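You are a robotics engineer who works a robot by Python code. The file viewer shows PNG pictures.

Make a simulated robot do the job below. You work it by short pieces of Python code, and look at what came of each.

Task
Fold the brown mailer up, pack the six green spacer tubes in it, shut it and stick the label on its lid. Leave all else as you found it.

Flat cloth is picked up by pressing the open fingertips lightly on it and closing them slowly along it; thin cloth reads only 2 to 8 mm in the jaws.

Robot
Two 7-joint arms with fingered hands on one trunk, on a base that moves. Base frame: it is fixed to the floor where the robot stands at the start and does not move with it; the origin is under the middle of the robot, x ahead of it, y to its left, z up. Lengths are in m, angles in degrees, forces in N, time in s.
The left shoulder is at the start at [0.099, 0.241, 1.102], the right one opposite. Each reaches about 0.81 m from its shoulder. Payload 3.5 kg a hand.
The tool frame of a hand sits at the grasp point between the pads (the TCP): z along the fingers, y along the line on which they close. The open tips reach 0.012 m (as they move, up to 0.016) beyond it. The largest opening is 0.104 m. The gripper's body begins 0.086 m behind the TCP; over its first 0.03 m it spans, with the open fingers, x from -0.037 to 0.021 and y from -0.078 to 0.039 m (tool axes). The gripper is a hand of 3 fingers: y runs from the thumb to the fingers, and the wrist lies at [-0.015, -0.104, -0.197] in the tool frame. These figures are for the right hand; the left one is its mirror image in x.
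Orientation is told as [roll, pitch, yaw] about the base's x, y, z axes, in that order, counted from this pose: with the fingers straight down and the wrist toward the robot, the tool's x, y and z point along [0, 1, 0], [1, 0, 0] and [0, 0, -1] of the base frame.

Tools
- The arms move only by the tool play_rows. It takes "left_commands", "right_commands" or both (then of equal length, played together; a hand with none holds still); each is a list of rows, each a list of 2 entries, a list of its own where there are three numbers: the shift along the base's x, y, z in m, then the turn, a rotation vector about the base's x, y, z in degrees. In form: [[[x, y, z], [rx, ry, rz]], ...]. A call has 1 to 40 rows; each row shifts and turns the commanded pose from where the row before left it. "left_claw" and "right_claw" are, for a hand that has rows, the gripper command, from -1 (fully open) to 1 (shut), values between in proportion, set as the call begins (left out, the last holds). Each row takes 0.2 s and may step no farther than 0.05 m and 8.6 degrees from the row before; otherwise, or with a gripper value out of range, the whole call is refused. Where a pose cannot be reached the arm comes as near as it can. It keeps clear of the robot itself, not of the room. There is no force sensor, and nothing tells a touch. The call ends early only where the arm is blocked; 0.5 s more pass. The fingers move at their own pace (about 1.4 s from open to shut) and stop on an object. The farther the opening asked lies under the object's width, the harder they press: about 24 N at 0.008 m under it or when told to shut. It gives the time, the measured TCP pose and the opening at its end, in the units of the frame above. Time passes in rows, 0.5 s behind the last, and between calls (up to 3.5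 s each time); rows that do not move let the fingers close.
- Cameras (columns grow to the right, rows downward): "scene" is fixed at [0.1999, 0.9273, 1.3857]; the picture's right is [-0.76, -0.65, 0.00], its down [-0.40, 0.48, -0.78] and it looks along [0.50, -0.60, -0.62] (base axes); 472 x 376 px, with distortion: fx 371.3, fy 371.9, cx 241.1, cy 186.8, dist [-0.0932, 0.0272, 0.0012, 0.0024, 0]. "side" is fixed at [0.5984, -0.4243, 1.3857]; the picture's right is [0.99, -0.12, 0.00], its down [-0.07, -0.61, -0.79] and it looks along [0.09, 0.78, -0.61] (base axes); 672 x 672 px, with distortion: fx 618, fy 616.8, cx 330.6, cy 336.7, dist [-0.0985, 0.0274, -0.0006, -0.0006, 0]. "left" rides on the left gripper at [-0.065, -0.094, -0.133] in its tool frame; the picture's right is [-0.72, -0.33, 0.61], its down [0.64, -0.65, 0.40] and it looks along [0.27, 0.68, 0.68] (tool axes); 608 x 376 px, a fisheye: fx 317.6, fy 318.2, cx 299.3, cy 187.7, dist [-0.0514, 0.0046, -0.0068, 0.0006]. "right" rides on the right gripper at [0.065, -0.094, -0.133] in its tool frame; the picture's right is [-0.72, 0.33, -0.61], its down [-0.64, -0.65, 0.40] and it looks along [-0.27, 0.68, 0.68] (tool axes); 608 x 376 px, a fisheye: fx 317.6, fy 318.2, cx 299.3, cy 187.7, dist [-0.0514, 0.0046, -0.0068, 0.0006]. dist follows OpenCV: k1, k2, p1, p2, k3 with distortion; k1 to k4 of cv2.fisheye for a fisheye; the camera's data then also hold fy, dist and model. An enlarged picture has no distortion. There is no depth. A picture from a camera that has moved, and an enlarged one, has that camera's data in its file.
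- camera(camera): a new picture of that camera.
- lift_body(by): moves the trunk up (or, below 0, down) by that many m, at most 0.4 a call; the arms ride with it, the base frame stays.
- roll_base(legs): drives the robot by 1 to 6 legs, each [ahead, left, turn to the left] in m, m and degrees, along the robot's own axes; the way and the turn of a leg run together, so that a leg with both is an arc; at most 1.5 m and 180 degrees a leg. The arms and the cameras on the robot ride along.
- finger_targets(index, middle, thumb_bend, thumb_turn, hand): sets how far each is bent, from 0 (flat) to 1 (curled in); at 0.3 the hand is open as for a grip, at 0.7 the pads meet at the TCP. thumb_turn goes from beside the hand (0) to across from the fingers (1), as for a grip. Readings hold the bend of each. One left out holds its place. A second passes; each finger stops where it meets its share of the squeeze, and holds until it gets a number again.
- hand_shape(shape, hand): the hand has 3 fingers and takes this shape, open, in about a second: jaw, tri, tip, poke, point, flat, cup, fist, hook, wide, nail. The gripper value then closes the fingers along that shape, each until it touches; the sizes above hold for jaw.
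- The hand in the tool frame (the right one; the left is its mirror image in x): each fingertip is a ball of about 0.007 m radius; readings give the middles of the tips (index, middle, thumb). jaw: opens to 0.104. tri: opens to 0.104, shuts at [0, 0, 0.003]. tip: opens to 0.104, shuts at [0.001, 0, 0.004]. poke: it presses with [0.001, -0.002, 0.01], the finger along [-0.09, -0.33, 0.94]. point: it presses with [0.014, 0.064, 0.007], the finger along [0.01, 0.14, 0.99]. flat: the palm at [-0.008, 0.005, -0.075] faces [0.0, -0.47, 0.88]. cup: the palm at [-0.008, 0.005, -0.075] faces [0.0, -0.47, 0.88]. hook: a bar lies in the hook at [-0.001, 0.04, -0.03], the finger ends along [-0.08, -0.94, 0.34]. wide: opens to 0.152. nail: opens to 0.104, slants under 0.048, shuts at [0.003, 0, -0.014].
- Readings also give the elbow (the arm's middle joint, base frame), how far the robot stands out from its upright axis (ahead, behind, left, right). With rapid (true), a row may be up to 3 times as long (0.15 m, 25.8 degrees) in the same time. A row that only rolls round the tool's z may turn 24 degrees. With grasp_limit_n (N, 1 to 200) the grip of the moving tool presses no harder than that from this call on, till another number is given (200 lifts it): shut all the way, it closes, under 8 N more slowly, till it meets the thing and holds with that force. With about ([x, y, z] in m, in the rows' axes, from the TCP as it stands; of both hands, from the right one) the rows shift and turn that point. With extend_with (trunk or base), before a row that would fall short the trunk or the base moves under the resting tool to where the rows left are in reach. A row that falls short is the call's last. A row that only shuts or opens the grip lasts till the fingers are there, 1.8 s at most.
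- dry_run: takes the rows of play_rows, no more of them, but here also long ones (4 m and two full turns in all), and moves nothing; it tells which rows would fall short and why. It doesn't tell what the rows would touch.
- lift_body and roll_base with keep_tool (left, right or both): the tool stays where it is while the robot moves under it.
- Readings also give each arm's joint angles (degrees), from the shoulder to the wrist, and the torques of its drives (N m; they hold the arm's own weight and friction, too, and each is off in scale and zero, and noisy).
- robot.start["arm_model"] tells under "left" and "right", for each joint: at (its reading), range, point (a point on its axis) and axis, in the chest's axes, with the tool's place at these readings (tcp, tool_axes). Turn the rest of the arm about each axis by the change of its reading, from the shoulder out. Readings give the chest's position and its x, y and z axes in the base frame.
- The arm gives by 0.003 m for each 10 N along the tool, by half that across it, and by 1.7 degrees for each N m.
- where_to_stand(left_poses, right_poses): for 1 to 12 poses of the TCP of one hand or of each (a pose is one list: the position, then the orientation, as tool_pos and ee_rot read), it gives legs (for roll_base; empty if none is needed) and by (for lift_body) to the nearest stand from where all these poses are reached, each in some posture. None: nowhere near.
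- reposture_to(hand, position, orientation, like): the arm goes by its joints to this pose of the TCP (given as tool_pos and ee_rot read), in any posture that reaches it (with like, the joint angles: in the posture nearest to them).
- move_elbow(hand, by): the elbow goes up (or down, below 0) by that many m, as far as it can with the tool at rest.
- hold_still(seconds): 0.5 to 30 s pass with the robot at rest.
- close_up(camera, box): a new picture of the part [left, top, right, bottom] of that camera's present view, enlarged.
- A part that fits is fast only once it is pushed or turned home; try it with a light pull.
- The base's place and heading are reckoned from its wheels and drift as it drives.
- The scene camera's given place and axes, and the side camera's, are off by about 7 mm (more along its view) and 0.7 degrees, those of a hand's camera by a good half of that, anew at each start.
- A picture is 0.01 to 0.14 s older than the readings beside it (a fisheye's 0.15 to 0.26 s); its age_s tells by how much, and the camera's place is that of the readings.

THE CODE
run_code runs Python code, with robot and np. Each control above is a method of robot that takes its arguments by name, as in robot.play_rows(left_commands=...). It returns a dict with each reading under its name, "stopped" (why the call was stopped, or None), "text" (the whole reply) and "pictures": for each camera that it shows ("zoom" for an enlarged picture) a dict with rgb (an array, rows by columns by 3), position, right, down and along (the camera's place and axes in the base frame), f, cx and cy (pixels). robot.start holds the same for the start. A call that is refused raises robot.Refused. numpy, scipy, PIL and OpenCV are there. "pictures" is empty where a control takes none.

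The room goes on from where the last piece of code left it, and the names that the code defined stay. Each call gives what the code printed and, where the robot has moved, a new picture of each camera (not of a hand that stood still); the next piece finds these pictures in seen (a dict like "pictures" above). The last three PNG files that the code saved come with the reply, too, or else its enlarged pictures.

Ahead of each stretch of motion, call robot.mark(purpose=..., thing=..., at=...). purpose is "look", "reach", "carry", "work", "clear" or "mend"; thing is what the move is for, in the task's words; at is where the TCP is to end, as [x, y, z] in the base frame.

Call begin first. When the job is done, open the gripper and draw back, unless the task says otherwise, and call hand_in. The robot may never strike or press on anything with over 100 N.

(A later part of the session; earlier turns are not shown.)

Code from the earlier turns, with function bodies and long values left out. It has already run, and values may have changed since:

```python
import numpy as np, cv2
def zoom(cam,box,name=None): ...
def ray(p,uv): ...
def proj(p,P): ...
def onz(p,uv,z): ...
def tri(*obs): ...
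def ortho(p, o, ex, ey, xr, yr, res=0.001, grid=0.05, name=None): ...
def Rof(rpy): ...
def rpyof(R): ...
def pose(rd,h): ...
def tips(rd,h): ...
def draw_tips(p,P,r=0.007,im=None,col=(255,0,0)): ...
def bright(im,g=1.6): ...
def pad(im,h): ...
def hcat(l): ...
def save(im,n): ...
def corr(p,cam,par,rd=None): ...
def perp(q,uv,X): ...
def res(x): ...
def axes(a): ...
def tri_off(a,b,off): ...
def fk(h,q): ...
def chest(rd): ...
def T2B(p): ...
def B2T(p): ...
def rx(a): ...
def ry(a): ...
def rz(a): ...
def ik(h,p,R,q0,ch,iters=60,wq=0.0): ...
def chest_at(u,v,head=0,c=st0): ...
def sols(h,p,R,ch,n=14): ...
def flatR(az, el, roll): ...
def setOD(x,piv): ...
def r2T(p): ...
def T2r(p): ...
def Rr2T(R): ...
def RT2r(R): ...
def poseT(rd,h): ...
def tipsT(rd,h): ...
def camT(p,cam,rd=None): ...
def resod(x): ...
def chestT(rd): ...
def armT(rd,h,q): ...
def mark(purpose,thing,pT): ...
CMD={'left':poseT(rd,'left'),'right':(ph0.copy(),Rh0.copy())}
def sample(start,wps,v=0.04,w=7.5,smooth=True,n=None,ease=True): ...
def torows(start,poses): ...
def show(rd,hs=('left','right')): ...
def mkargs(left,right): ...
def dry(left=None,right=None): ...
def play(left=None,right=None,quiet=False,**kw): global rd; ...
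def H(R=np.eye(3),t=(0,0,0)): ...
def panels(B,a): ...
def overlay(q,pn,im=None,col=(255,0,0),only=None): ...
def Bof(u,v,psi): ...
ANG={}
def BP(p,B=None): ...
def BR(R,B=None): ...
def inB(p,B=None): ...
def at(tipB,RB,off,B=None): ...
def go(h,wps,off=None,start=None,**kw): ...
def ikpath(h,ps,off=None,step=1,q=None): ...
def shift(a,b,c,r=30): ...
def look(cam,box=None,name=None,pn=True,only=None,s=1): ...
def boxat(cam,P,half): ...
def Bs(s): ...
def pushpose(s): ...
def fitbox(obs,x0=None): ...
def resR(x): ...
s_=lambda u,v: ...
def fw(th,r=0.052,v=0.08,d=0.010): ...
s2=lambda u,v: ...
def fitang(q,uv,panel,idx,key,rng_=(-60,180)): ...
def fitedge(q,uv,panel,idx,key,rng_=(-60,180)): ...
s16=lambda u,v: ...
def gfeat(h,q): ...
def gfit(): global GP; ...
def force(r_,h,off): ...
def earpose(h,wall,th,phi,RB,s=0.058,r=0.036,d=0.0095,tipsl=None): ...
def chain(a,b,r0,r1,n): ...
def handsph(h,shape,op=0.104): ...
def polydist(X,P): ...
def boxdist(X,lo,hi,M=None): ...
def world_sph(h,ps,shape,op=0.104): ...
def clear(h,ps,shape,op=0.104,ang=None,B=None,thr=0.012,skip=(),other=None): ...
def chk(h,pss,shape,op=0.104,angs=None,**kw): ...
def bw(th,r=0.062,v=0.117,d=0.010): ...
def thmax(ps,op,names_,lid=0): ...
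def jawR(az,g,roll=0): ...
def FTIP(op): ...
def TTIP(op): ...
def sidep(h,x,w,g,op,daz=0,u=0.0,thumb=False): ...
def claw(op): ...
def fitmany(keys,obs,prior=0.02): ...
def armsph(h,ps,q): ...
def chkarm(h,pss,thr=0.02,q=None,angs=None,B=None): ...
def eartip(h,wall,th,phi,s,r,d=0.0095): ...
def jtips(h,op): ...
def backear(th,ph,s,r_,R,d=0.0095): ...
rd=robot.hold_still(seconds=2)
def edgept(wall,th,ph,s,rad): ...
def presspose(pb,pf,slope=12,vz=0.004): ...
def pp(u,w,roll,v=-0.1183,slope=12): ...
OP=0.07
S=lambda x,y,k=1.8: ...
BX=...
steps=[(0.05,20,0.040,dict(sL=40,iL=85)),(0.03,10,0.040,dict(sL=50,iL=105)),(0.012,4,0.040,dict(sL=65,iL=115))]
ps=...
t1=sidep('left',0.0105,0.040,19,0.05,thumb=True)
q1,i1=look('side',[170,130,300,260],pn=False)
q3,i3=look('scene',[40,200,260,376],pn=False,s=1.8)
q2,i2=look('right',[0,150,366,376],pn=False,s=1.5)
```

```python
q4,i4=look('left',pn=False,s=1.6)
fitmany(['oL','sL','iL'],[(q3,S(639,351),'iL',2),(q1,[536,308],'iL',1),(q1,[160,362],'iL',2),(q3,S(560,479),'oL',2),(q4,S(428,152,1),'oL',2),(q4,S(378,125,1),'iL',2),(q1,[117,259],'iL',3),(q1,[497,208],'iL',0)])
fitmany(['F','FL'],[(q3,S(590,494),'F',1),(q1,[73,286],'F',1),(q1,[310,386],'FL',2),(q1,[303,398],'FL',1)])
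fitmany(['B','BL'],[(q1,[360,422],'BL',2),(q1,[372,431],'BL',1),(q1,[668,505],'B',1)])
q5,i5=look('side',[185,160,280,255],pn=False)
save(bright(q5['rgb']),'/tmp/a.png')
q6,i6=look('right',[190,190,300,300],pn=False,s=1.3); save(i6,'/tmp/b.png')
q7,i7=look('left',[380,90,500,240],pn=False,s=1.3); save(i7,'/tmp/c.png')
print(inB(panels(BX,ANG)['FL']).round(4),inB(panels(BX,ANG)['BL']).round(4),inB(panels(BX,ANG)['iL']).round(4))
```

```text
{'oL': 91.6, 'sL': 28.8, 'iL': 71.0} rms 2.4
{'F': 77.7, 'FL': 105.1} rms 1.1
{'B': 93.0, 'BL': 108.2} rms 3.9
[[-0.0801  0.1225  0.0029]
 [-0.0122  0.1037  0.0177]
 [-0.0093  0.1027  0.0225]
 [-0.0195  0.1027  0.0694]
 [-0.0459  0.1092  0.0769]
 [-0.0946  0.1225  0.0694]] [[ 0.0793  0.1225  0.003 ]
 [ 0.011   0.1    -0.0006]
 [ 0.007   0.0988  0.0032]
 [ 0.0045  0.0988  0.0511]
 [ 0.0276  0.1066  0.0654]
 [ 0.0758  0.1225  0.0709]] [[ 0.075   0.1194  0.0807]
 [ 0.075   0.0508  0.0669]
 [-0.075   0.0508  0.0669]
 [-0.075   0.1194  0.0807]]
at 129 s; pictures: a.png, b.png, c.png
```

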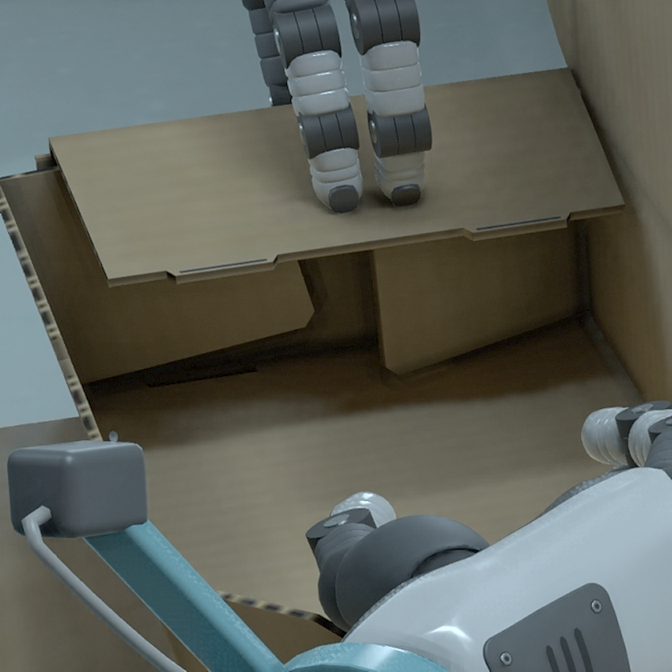

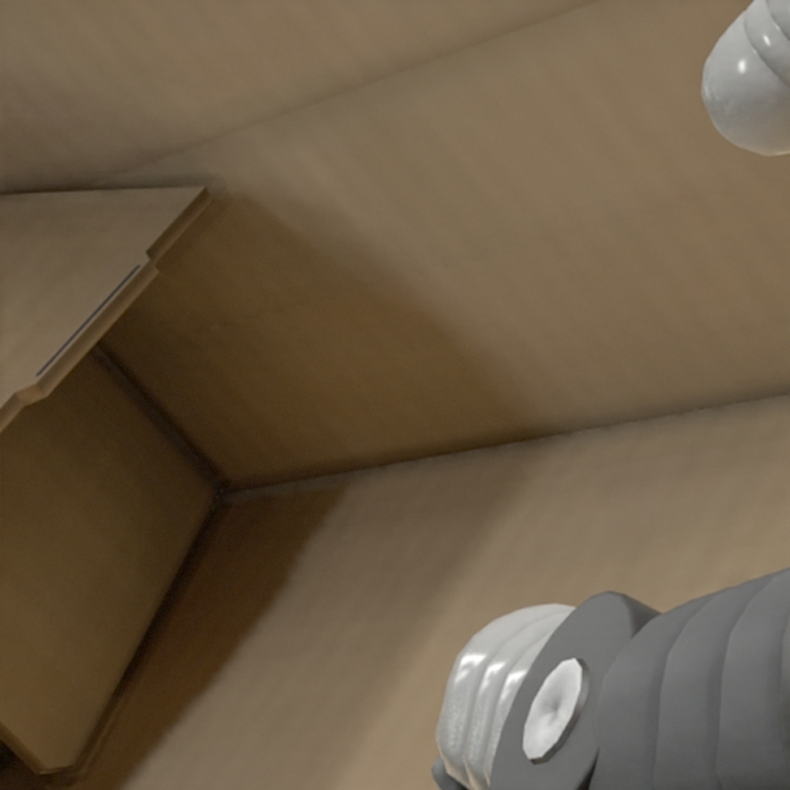

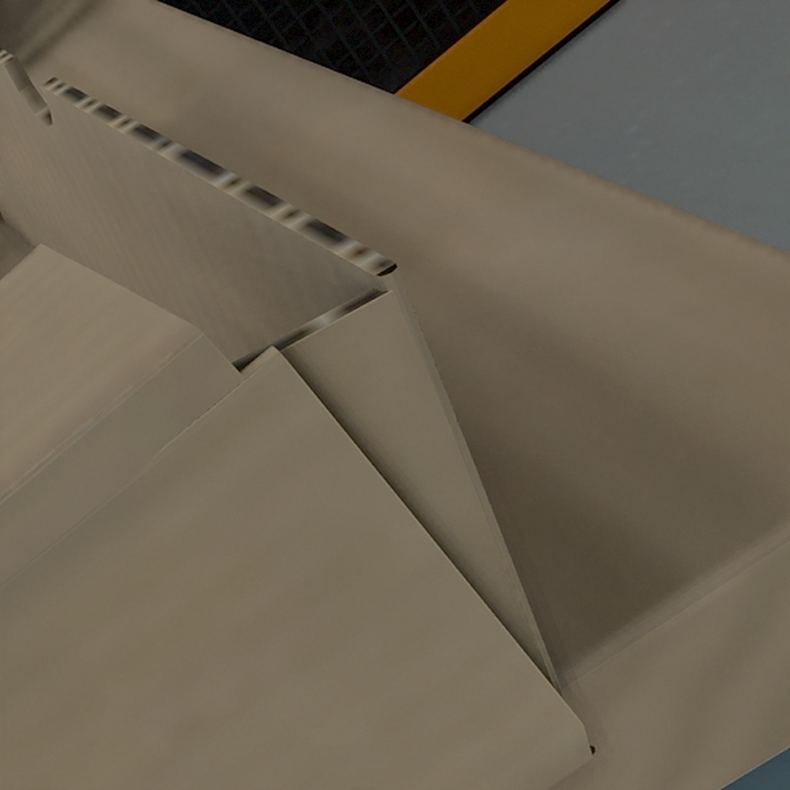

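```python
ANG.update(B=91,BL=106,BR=63,FR=45,sL=30,iL=70)
pR,RR=CMD['right']; offA=np.array([-0.011,0.046,-0.020]); offB=np.array([-0.011,0.0655,-0.020])
Cc=pR+RR@offA; print('contact cmd',inB(Cc).round(4),'actual',inB(poseT(rd,'right')[0]+poseT(rd,'right')[1]@offA).round(4))
print(inB(panels(BX,ANG)['BR']).round(4).tolist(),inB(panels(BX,ANG)['FR']).round(4).tolist())
def hs(C,off,roll,yaw=0.5,slope=12): R=BR(rz(yaw)@ry(roll)@jawR(0,0,90-slope)); return C-R@off,R
r1=hs(Cc,offA,5.5); r2=hs(Cc,offB,6.5,-5); r4=hs(Cc,offB,-13,-5)
oL_=world_sph('left',CMD['left'],'jaw',0.05)
for n,r,op in(('r1',r1,0.05),('r2',r2,0.104),('r4',r4,0.104)):
    print(n,inB(r[0]).round(4),[inB(r[0]+r[1]@t).round(4).tolist() for t in jtips('right',op)],clear('right',r,'jaw',op,thr=0.012,other=oL_))
chkarm('right',[r1,r2,r4])
dry(right=go('right',[r1,r2,r4]))
```

```text
contact cmd [ 0.0397 -0.1353  0.0668] actual [ 0.0411 -0.1359  0.0704]
[[0.0794, -0.1225, 0.003], [0.0153, -0.1552, 0.0019], [0.0117, -0.157, 0.0058], [0.0108, -0.157, 0.0538], [0.0329, -0.1457, 0.0672], [0.0783, -0.1225, 0.071]] [[-0.0801, -0.1225, 0.0029], [-0.0304, -0.1734, 0.0138], [-0.0285, -0.1762, 0.0183], [-0.0387, -0.1762, 0.0652], [-0.0588, -0.1586, 0.0741], [-0.0946, -0.1225, 0.0694]]
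r1 [-0.0056 -0.1138  0.0778] [[0.025, -0.1087, 0.0805], [0.0253, -0.1119, 0.0636], [-0.0369, -0.1115, 0.0806]] [('BR', 'middle', -9)]
r2 [-0.0225 -0.1079  0.0808] [[0.0353, -0.1081, 0.0799], [0.035, -0.1112, 0.063], [-0.0801, -0.1003, 0.0872]] [('BR', 'middle', -8), ('FR', 'thumb', 11)]
r4 [-0.0235 -0.1078  0.0585] [[0.0313, -0.1077, 0.0769], [0.0367, -0.1114, 0.0609], [-0.0799, -0.1003, 0.0452]] [('FR', 'thumb', -12), ('BR', 'middle', -8), ('F', 'thumb', 0)]
  arm 2 [('table', 19)] 0.0 [  1.  15.  -1. 119.  85. -43.   8.]
  end q [  1.  15.  -1. 119.  85. -43.   8.] elbow [-0.41 -0.14  0.01]
DRY: every row is in reach
right fingertips at the last pose, as now bent (base frame): [[0.59, 0.561, 0.873], [0.595, 0.558, 0.858], [0.529, 0.55, 0.852]]
at 131 s; pictures: scene, side
```

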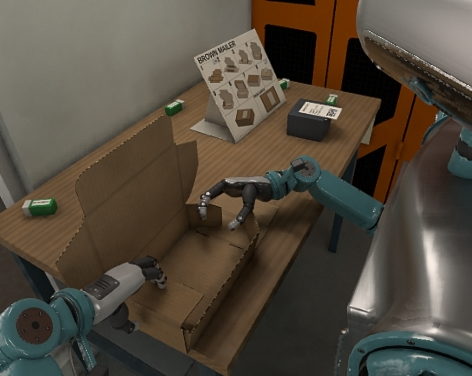

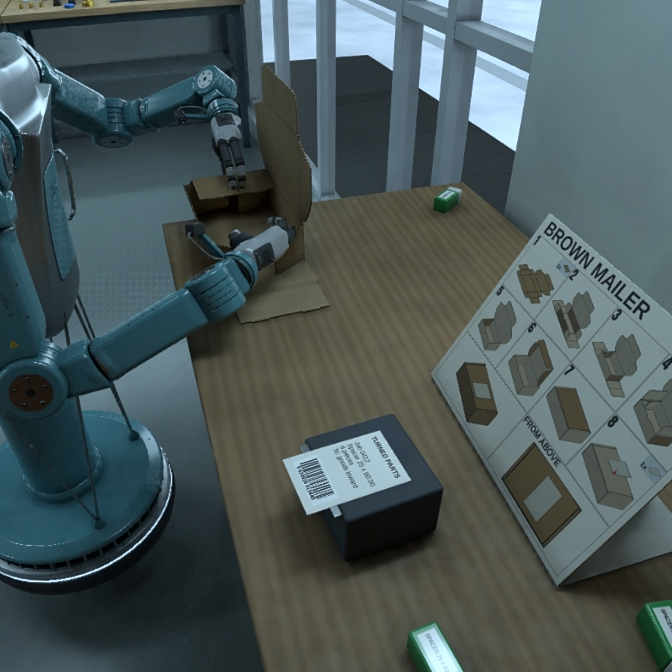

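```python
offA=np.array([-0.011,0.0475,-0.028]); offB=np.array([-0.011,0.065,-0.028]); Cc=pR+RR@offA
r1=hs(Cc,offA,4.5); r2=hs(Cc,offB,4.5,-2)
pL,RL=CMD['left']; l1=(pL+BR(np.eye(3))@np.array([0,0.004,0.009]),RL)
mark('mend','front wall of the mailer (its ear blocks the inner wall)',r2[0])
play(left=go('left',[l1],n=2),right=go('right',[r1],off=offA,n=2),quiet=True)
play(right=go('right',[r2],n=2),right_claw=-1,quiet=True)
rd=robot.finger_targets(thumb_bend=0.05,hand='right'); show(rd)
print(rd['right_fingertips'])
print(force(rd,'right',np.zeros(3)),force(rd,'left',np.zeros(3)))
print([inB(t).round(4) for t in tipsT(rd,'right')])
q1,i1=look('side',[160,140,330,310],pn=False)
q3,i3=look('scene',[180,160,290,248],pn=True,only=['FR','BR','F'],s=1.6)
q2,i2=look('right',pn=False,s=1.5)
save(i1,'/tmp/a.png'); save(i2,'/tmp/b.png'); save(i3,'/tmp/c.png')
```

```text
left T [0.0032 0.3035 0.0659] err [ 0.5 -0.1  4.1] rot [-1.2 -0.4  0.1] w 0.0634 q [47, 41, -29, 106, 97, -75, -48]
   tips [[-0.001, 0.2626, 0.0765], [0.0147, 0.2618, 0.0772], [0.0024, 0.3359, 0.0506]] bend [0.44, 0.42, 0.47, 1.0] tq [6.06, 5.89, 1.4, 1.06, -1.21, -0.89, -0.02]
right T [-0.0142  0.0817  0.0796] err [-0.2  1.1  0.9] rot [ 0.   0.1 -0. ] w 0.1206 q [7, 17, 1, 124, 72, -58, 40]
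   tips [[0.0453, 0.085, 0.081], [0.0436, 0.0827, 0.064], [-0.0904, 0.0751, 0.086]] bend [0.3, 0.3, 0.0, 0.98] tq [4.01, 3.36, 1.93, 4.97, 0.51, 0.39, -0.09]
[[0.0069, 0.0592, 0.0026], [-0.0103, 0.0589, 0.0039], [-0.0013, -0.0763, -0.0074]]
(array([-2.8, -3.1, -0.4]), array([-0.48,  1.31,  0.41,  0.64, -0.13, -0.27, -0.17])) (array([  0.2,   2.8, -10.7]), array([-3.43,  2.3 , -2.91, -1.48, -1.8 , -1.39, -0.06]))
[array([ 0.0372, -0.1082,  0.081 ]), array([ 0.0355, -0.1105,  0.064 ]), array([-0.0986, -0.1149,  0.086 ])]
at 135 s; pictures: scene, right, side, a.png, b.png, c.png
```

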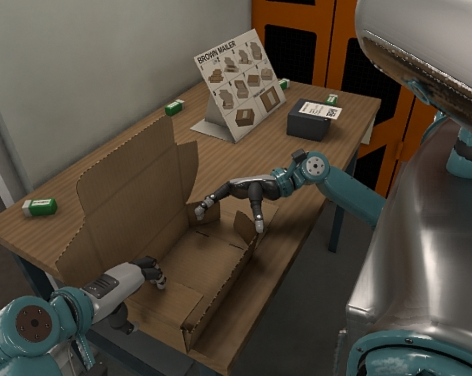

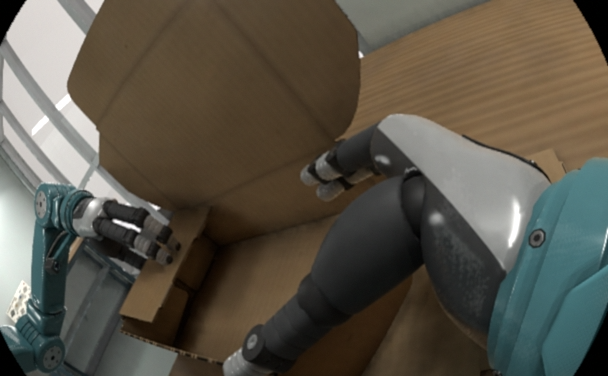

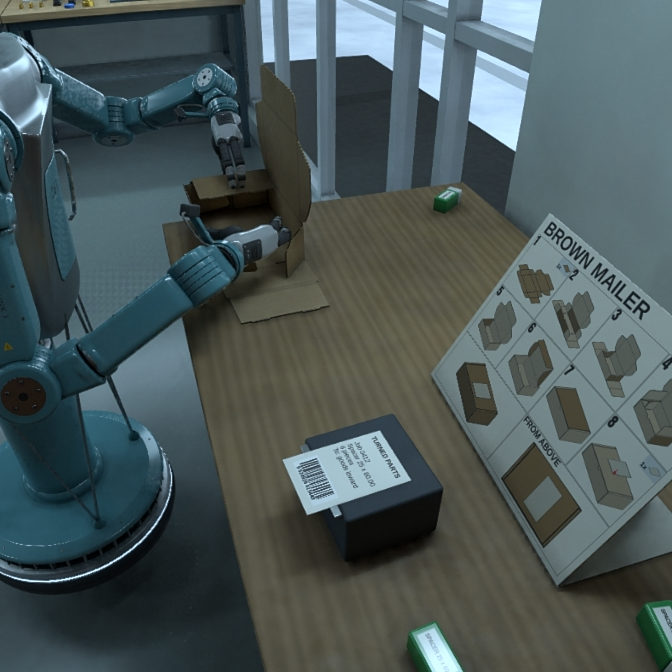

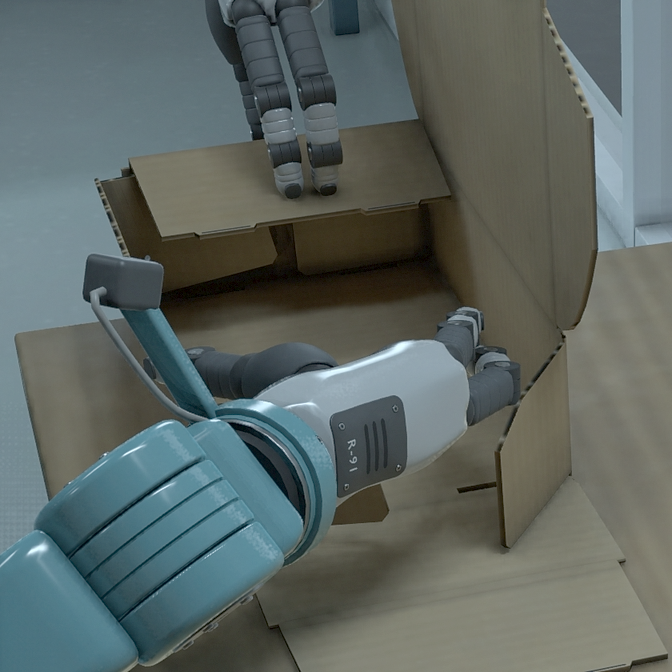

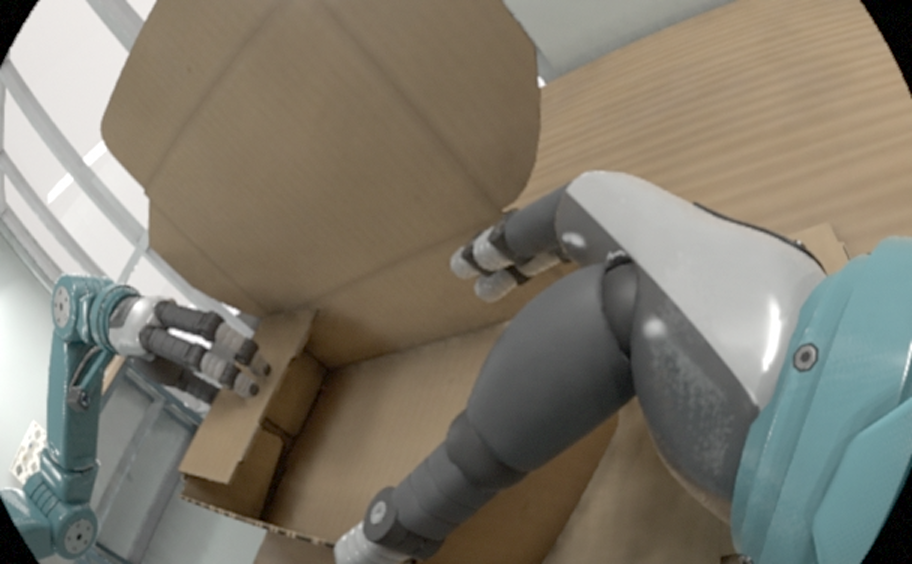

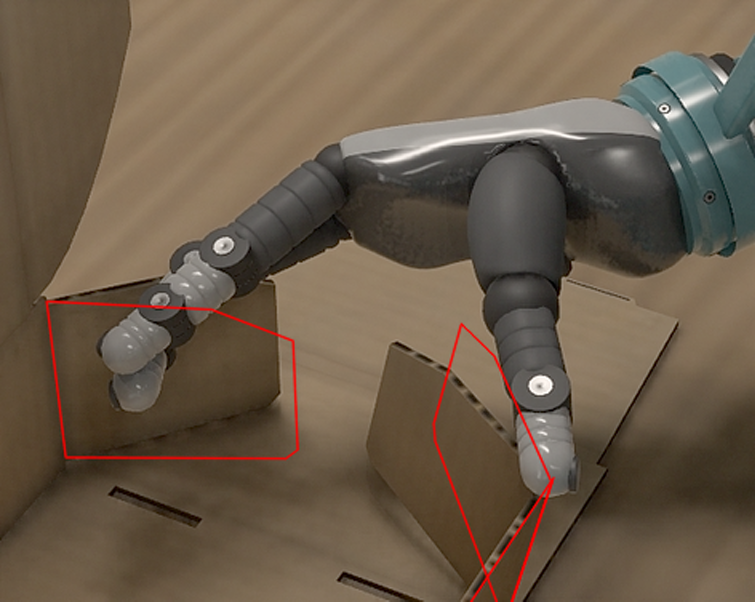

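```python
S16=lambda x,y:[x/1.6,y/1.6]
fitmany(['F','FR'],[(q3,S16(393,342),'FR',3),(q3,S16(447,370),'FR',4),(q3,S16(367,452),'FR',2),(q1,[96,181],'F',1),(q1,[388,513],'FR',2)])
fitmany(['B','BR'],[(q3,S16(47,298),'B',1),(q3,S16(274,281),'BR',3),(q3,S16(280,398),'BR',2),(q1,[497,450],'BR',3),(q1,[505,547],'BR',2),(q1,[566,337],'B',1)])
fitmany(['BL'],[(q1,[297,268],'BL',2),(q1,[305,276],'BL',1)]); fitmany(['FL'],[(q1,[277,257],'FL',2)])
def earp(key,s,a):
    P=panels(BX,{**ANG,**a})[key]; return P[5]+(P[4]-P[5])*s/0.051
offT=np.array([0.002,-0.032,-0.028]); offF=np.array([-0.011,0.049,-0.028])
def tp(F,FR,dz,roll,s=0.042,slope=6): return hs(earp('FR',s,dict(F=F,FR=FR))+[0,0,0.0115+dz],offT,roll,0.0,slope)
FR0=ANG['FR']
a0=tp(ANG['F'],FR0,0.005,-5); a1=tp(ANG['F'],FR0,-0.001,-5); a2=tp(84,FR0+1,-0.003,-6); a3=tp(91,FR0+2,-0.004,-6)
for n,r,a in(('a0',a0,dict(BR=65)),('a1',a1,dict(BR=65)),('a2',a2,dict(F=84,BR=65)),('a3',a3,dict(F=91,BR=65))):
    print(n,inB(r[0]).round(4),'f',inB(r[0]+r[1]@offF).round(4),'t',inB(r[0]+r[1]@offT).round(4),clear('right',r,'jaw',0.057,thr=0.012,ang={**ANG,**a}))
print(inB(earp('BR',0.043,dict(BR=65))))
chkarm('right',[a0,a1,a2,a3]); dry(right=go('right',[a0,a1,a2,a3]))
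```

```text
{'F': 78.6, 'FR': 62.6} rms 2.0
{'B': 90.9, 'BR': 40.8} rms 1.8
{'BL': 90.9} rms 0.8
{'FL': 102.8} rms 1.4
a0 [-0.0242 -0.1142  0.0889] f [ 0.0253 -0.1432  0.0852] t [-0.0565 -0.1418  0.091 ] [('FR', 'thumb', 4), ('BR', 'middle', 7)]
a1 [-0.0242 -0.1142  0.0829] f [ 0.0253 -0.1432  0.0792] t [-0.0565 -0.1418  0.085 ] [('FR', 'thumb', -2), ('BR', 'middle', 2)]
a2 [-0.0169 -0.1135  0.079 ] f [ 0.0327 -0.1425  0.0762] t [-0.0492 -0.1412  0.0806] [('FR', 'thumb', -4), ('BR', 'middle', -3)]
a3 [-0.008  -0.1129  0.0738] f [ 0.0415 -0.1419  0.071 ] t [-0.0404 -0.1405  0.0754] [('BR', 'middle', -7), ('FR', 'thumb', -5)]
[ 0.0395 -0.1407  0.0679]
  arm 3 [('table', 17)] 0.0 [  8.  15.   1. 114.  89. -53.  16.]
  end q [  8.  15.   1. 114.  89. -53.  16.] elbow [-0.37 -0.13  0.01]
DRY: every row is in reach
right fingertips at the last pose, as now bent (base frame): [[0.633, 0.567, 0.887], [0.634, 0.567, 0.87], [0.504, 0.526, 0.867]]
at 137 s; pictures: scene, side
```

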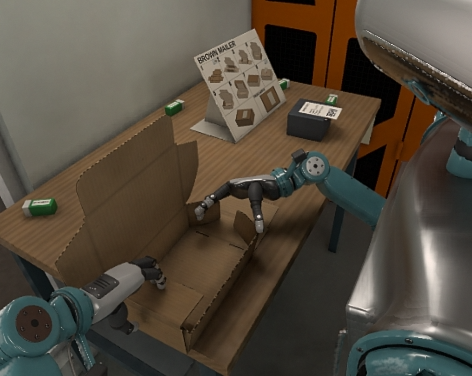

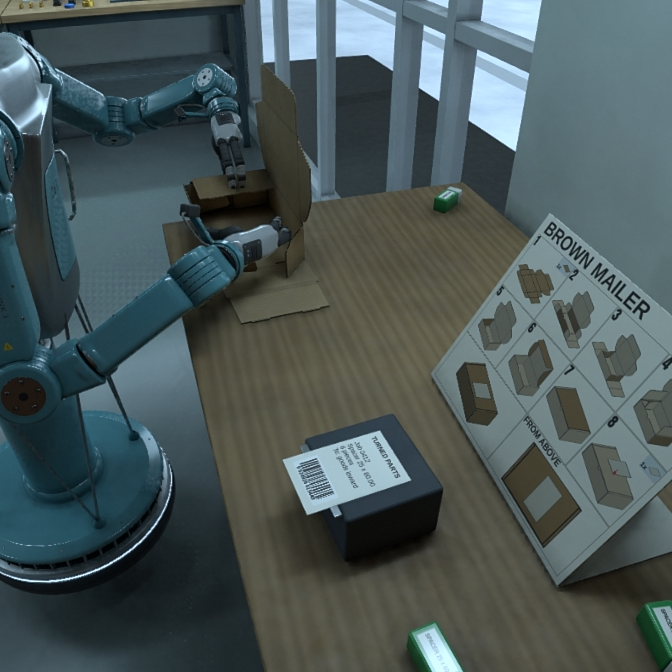

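```python
a0=tp(ANG['F'],FR0,0.004,-4)
mark('mend','front wall of the mailer (its ear blocks the inner wall)',a0[0])
play(right=go('right',[a0],n=4),right_claw=claw(0.057))
print(rd['right_fingertips'])
print(force(rd,'right',np.zeros(3)),force(rd,'left',np.zeros(3)))
print([inB(t).round(4) for t in tipsT(rd,'right')])
q1,i1=look('side',[160,140,330,310],pn=False)
q3,i3=look('scene',[180,160,290,248],pn=True,only=['FR','BR','F'],s=1.6)
q2,i2=look('left',[230,20,440,150],pn=False,s=1.5)
save(i1,'/tmp/a.png'); save(i2,'/tmp/b.png'); save(i3,'/tmp/c.png')
```

```text
right T [-0.0158  0.077   0.0865] err [ 0.2 -0.5 -0.9] rot [ 0.  -0.  -0.2] w 0.0543 q [5, 15, 3, 119, 86, -54, 22]
   tips [[0.0174, 0.0827, 0.0941], [0.0195, 0.0804, 0.0777], [-0.0507, 0.0799, 0.0839]] bend [0.5, 0.49, 0.49, 1.0] tq [3.58, 2.2, 1.76, 5.39, 0.55, 0.32, -0.1]
[[0.0058, 0.0338, 0.0044], [-0.0109, 0.0347, 0.0038], [0.0002, -0.0349, 0.0036]]
(array([-1.5, -1.7, -0.8]), array([-0.73,  0.3 ,  0.43,  0.91, -0.19, -0.16, -0.18])) (array([  0.3,   2.8, -11. ]), array([-3.2 ,  2.33, -3.13, -1.89, -1.79, -1.41, -0.12]))
[array([ 0.0093, -0.1099,  0.0941]), array([ 0.0113, -0.1122,  0.0777]), array([-0.0589, -0.111 ,  0.0839])]
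at 140 s; pictures: scene, right, side, a.png, b.png, c.png
```

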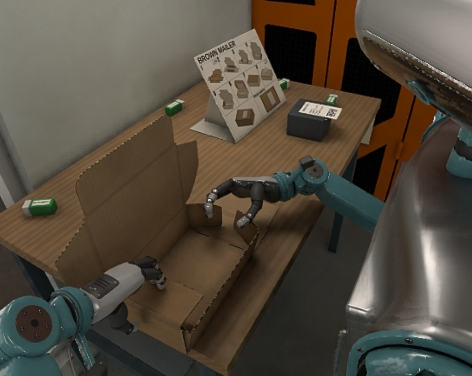

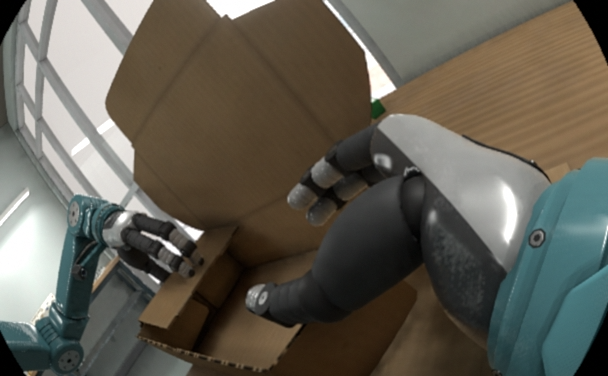

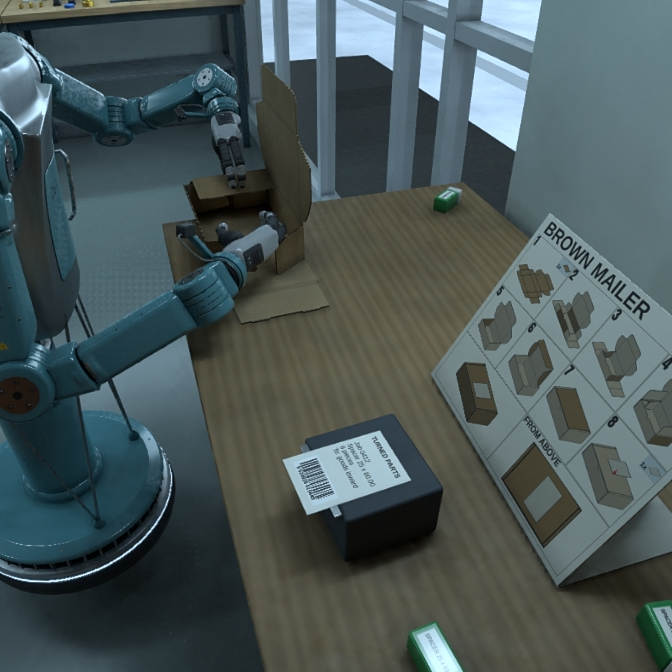

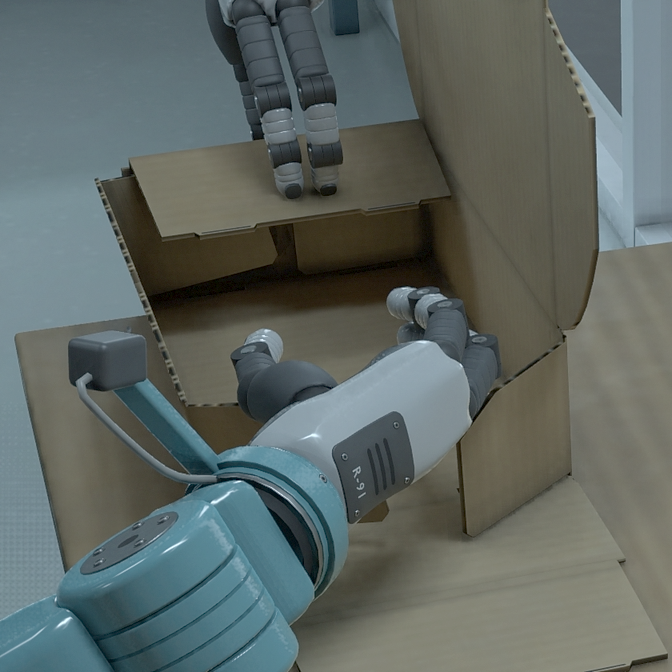

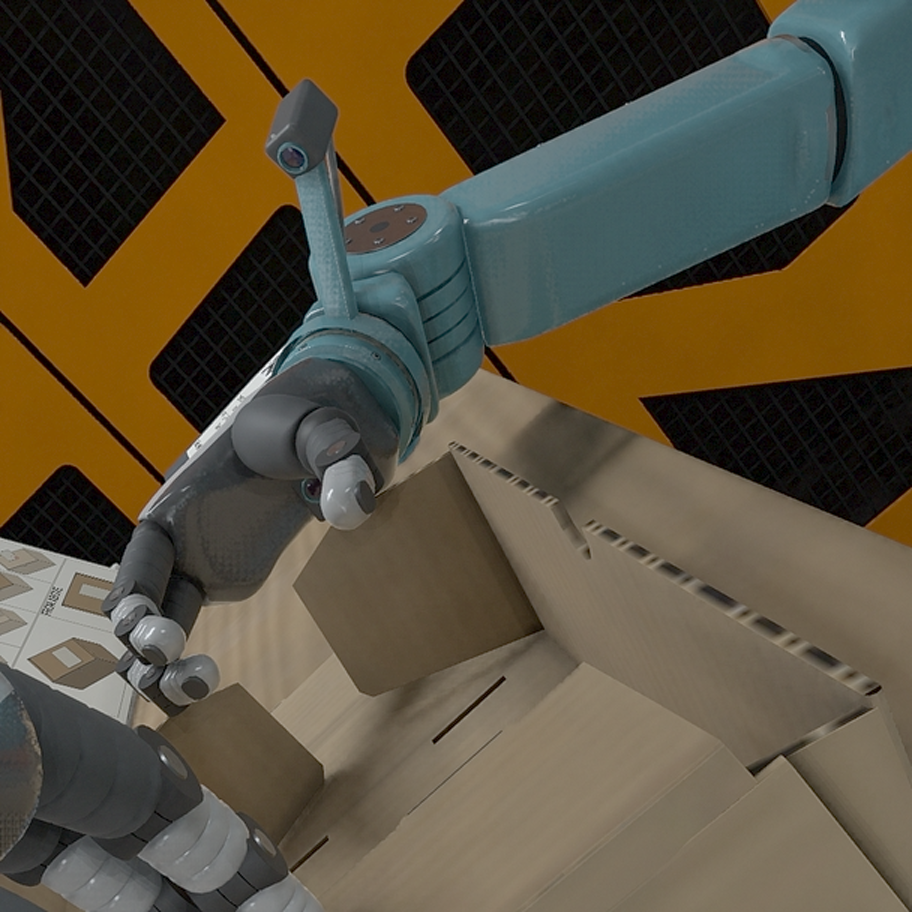

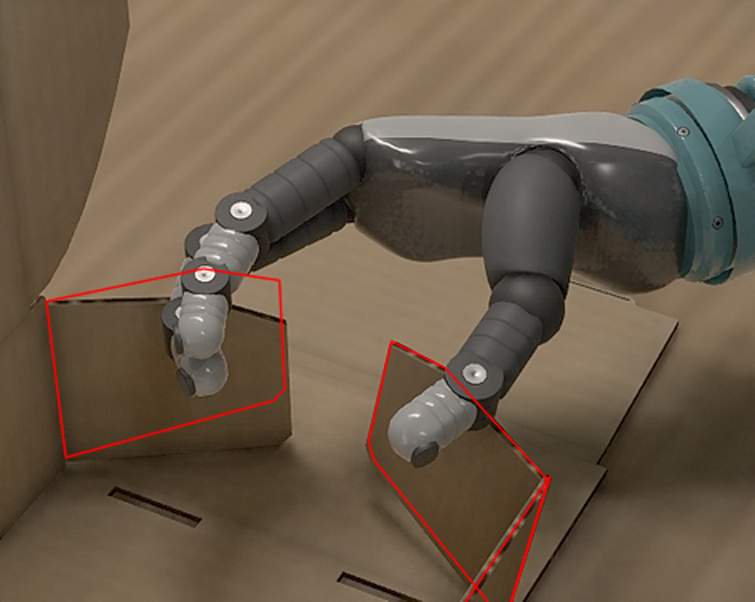

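```python
ANG.update(BR=58)
ps=[tp(ANG['F'],FR0,-0.004,-4.5),tp(82,FR0+1,-0.006,-5.5),tp(86.5,FR0+2,-0.006,-6.5),tp(91,FR0+3,-0.0065,-7)]
mark('work','front and back walls of the mailer (held upright by their ears)',ps[-1][0])
play(right=ps)
print(force(rd,'right',np.zeros(3)),force(rd,'left',np.zeros(3))); show(rd,['left'])
print([inB(t).round(4) for t in tipsT(rd,'right')])
q1,i1=look('side',[160,140,330,310],pn=False)
q3,i3=look('scene',[180,160,290,248],pn=False,s=1.6)
q2,i2=look('left',[280,20,500,240],pn=False,s=1.5)
save(i1,'/tmp/a.png'); save(i2,'/tmp/b.png'); save(i3,'/tmp/c.png')
```

```text
right T [0.0024 0.0799 0.0766] err [ 2.  -0.1  4.7] rot [-0.1  0.2 -0.3] w 0.0545 q [8, 13, 2, 114, 88, -53, 15]
   tips [[0.0368, 0.085, 0.0863], [0.0385, 0.083, 0.0711], [-0.0304, 0.0822, 0.0729]] bend [0.48, 0.49, 0.52, 0.99] tq [1.19, 3.46, 0.39, 1.41, -1.03, -0.67, -0.32]
(array([ -1. ,  -0.2, -10. ]), array([-3.73,  1.77, -0.87, -3.16, -1.8 , -1.08, -0.41])) (array([-0.5,  1.1, -1.3]), array([ 0.45, -0.4 , -0.42, -0.14, -0.31, -0.41,  0.06]))
left T [0.0027 0.305  0.0617] err [-0.   1.5 -0.1] rot [-0.3 -0.1  0.2] w 0.0546 q [47, 41, -29, 106, 97, -75, -48]
   tips [[-0.0027, 0.2715, 0.0691], [0.0147, 0.2699, 0.07], [0.0015, 0.3345, 0.0483]] bend [0.5, 0.47, 0.49, 1.0] tq [9.94, 3.19, 3.9, 2.41, 0.27, 0.08, 0.1]
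[array([ 0.0288, -0.108 ,  0.0863]), array([ 0.0304, -0.11  ,  0.0711]), array([-0.0385, -0.1092,  0.0729])]
at 142 s; pictures: scene, right, left, side, a.png, b.png, c.png
```

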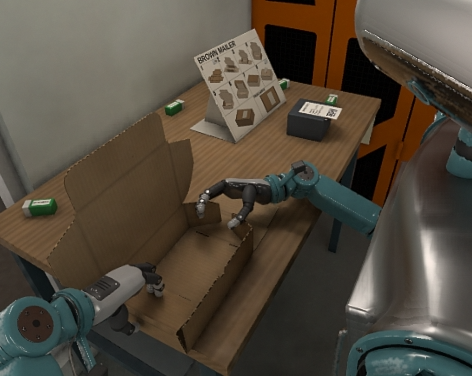

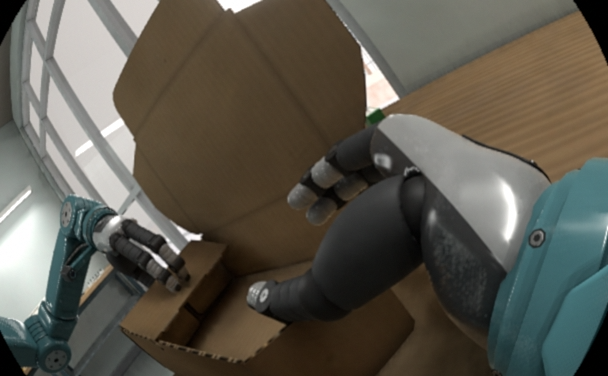

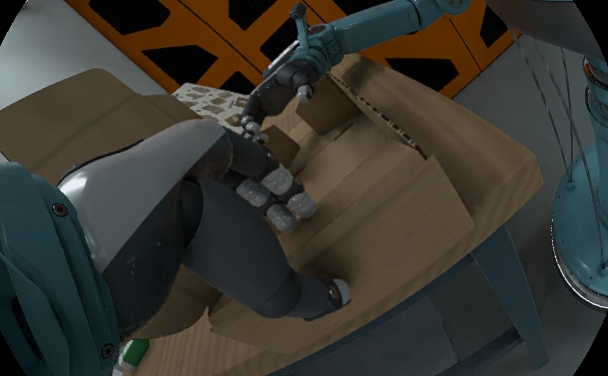

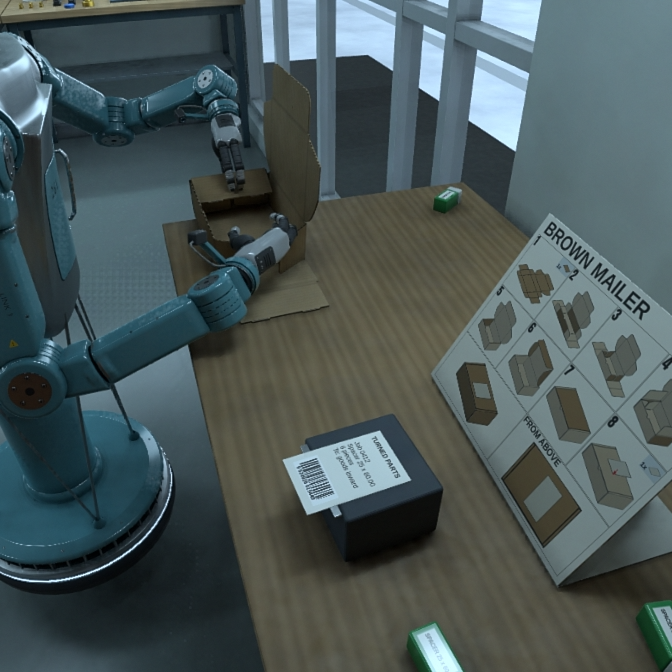

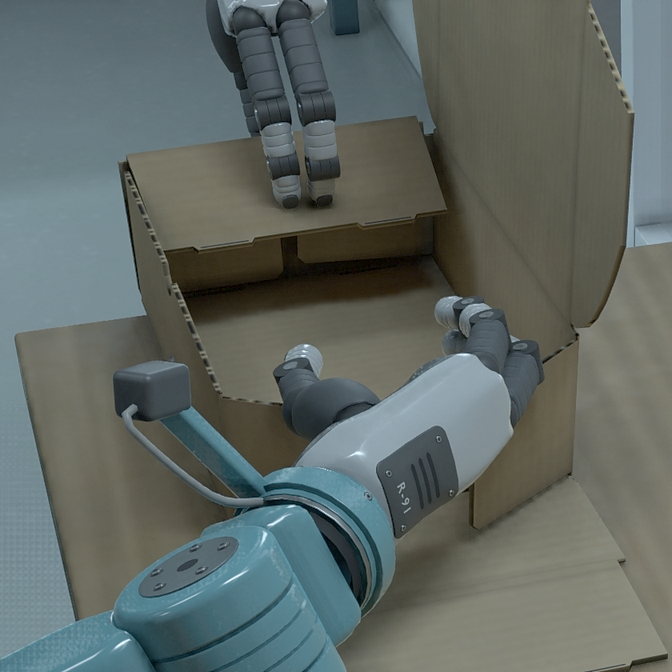

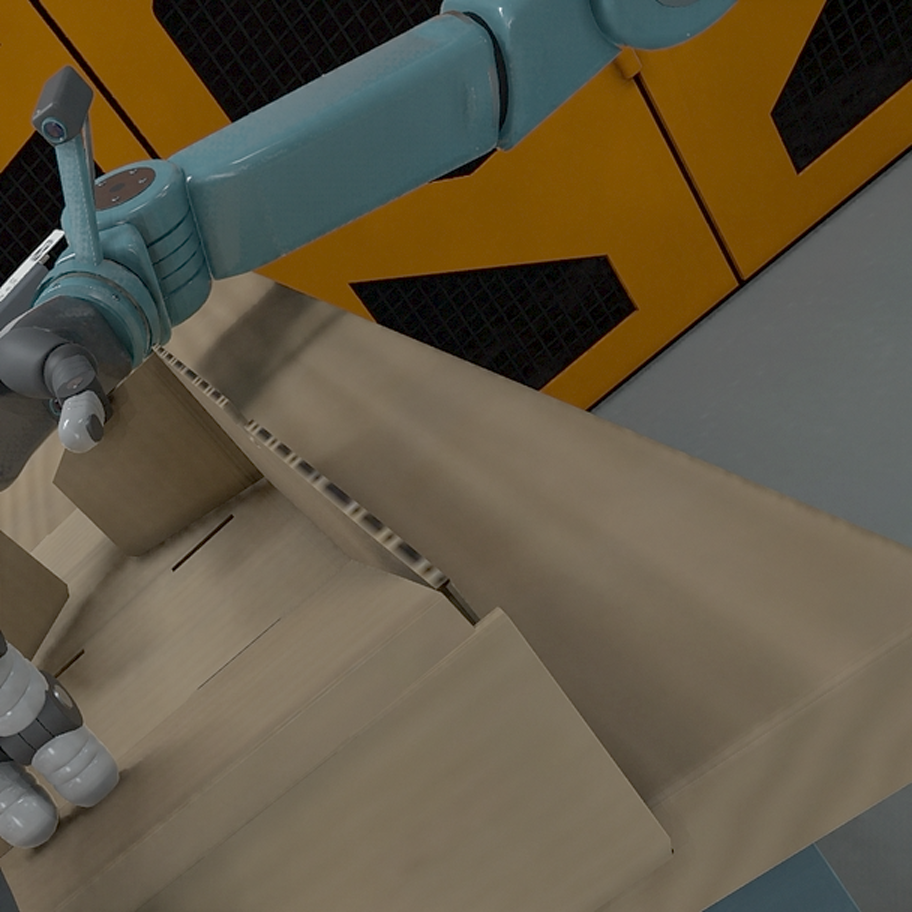

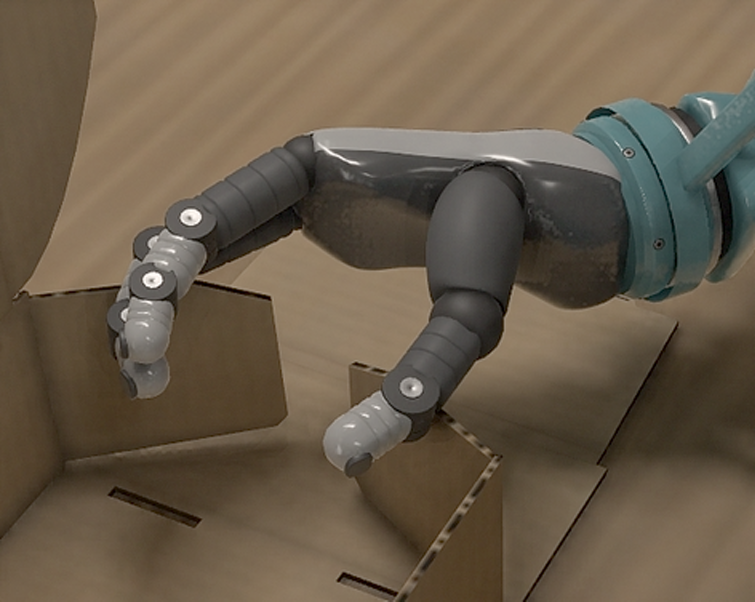

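```python
ANG.update(F=91,FR=65,B=85,BR=54,FL=89,BL=89)
rr=tp(91,FR0+3,-0.0065,-4.8)
t2=sidep('left',0.0105,0.040,10,0.03,thumb=True)
mark('work','left inner wall of the mailer',t2[0])
play(left=go('left',[t2],n=2),right=go('right',[rr],n=2),left_claw=claw(0.03))
print(force(rd,'right',np.zeros(3)),force(rd,'left',np.zeros(3)))
print([(inB(t)-[0,0.126,0]).round(4) for t in tipsT(rd,'left')])
q1,i1=look('side',[160,140,330,310],pn=False)
q3,i3=look('scene',[60,220,255,376],pn=False,s=1.8)
q2,i2=look('right',[90,190,330,376],pn=False,s=1.5)
save(i1,'/tmp/a.png'); save(i2,'/tmp/b.png'); save(i3,'/tmp/c.png')
```

```text
left T [0.0025 0.31   0.0463] err [-0.2  2.2 -0.1] rot [-0.2 -0.   0.2] w 0.0439 q [51, 40, -34, 107, 90, -79, -43]
   tips [[-0.0026, 0.2788, 0.0478], [0.0143, 0.2783, 0.0487], [0.001, 0.3339, 0.0384]] bend [0.52, 0.51, 0.56, 1.0] tq [9.94, 3.61, 4.16, 2.37, 0.02, -0.06, 0.08]
right T [0.002  0.0788 0.0762] err [ 1.6 -1.1  5.6] rot [-0.6 -0.8 -0.1] w 0.0577 q [8, 14, 2, 114, 87, -54, 18]
   tips [[0.0366, 0.0842, 0.0851], [0.038, 0.082, 0.0684], [-0.0359, 0.0802, 0.0719]] bend [0.48, 0.49, 0.48, 1.0] tq [-0.57, 4.26, 0.17, 0.13, -1.35, -1.01, -0.25]
(array([ -2.2,  -1.1, -12.3]), array([-5.53,  2.42, -1.19, -4.41, -2.11, -1.44, -0.34])) (array([-0.2,  2.4, -1.1]), array([ 0.13,  0.45, -0.26, -0.04, -0.46, -0.52,  0.04]))
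[array([-0.006 , -0.0393,  0.0478]), array([ 0.0109, -0.0402,  0.0487]), array([-0.0011,  0.0156,  0.0384])]
at 144 s; pictures: scene, left, side, a.png, b.png, c.png
```

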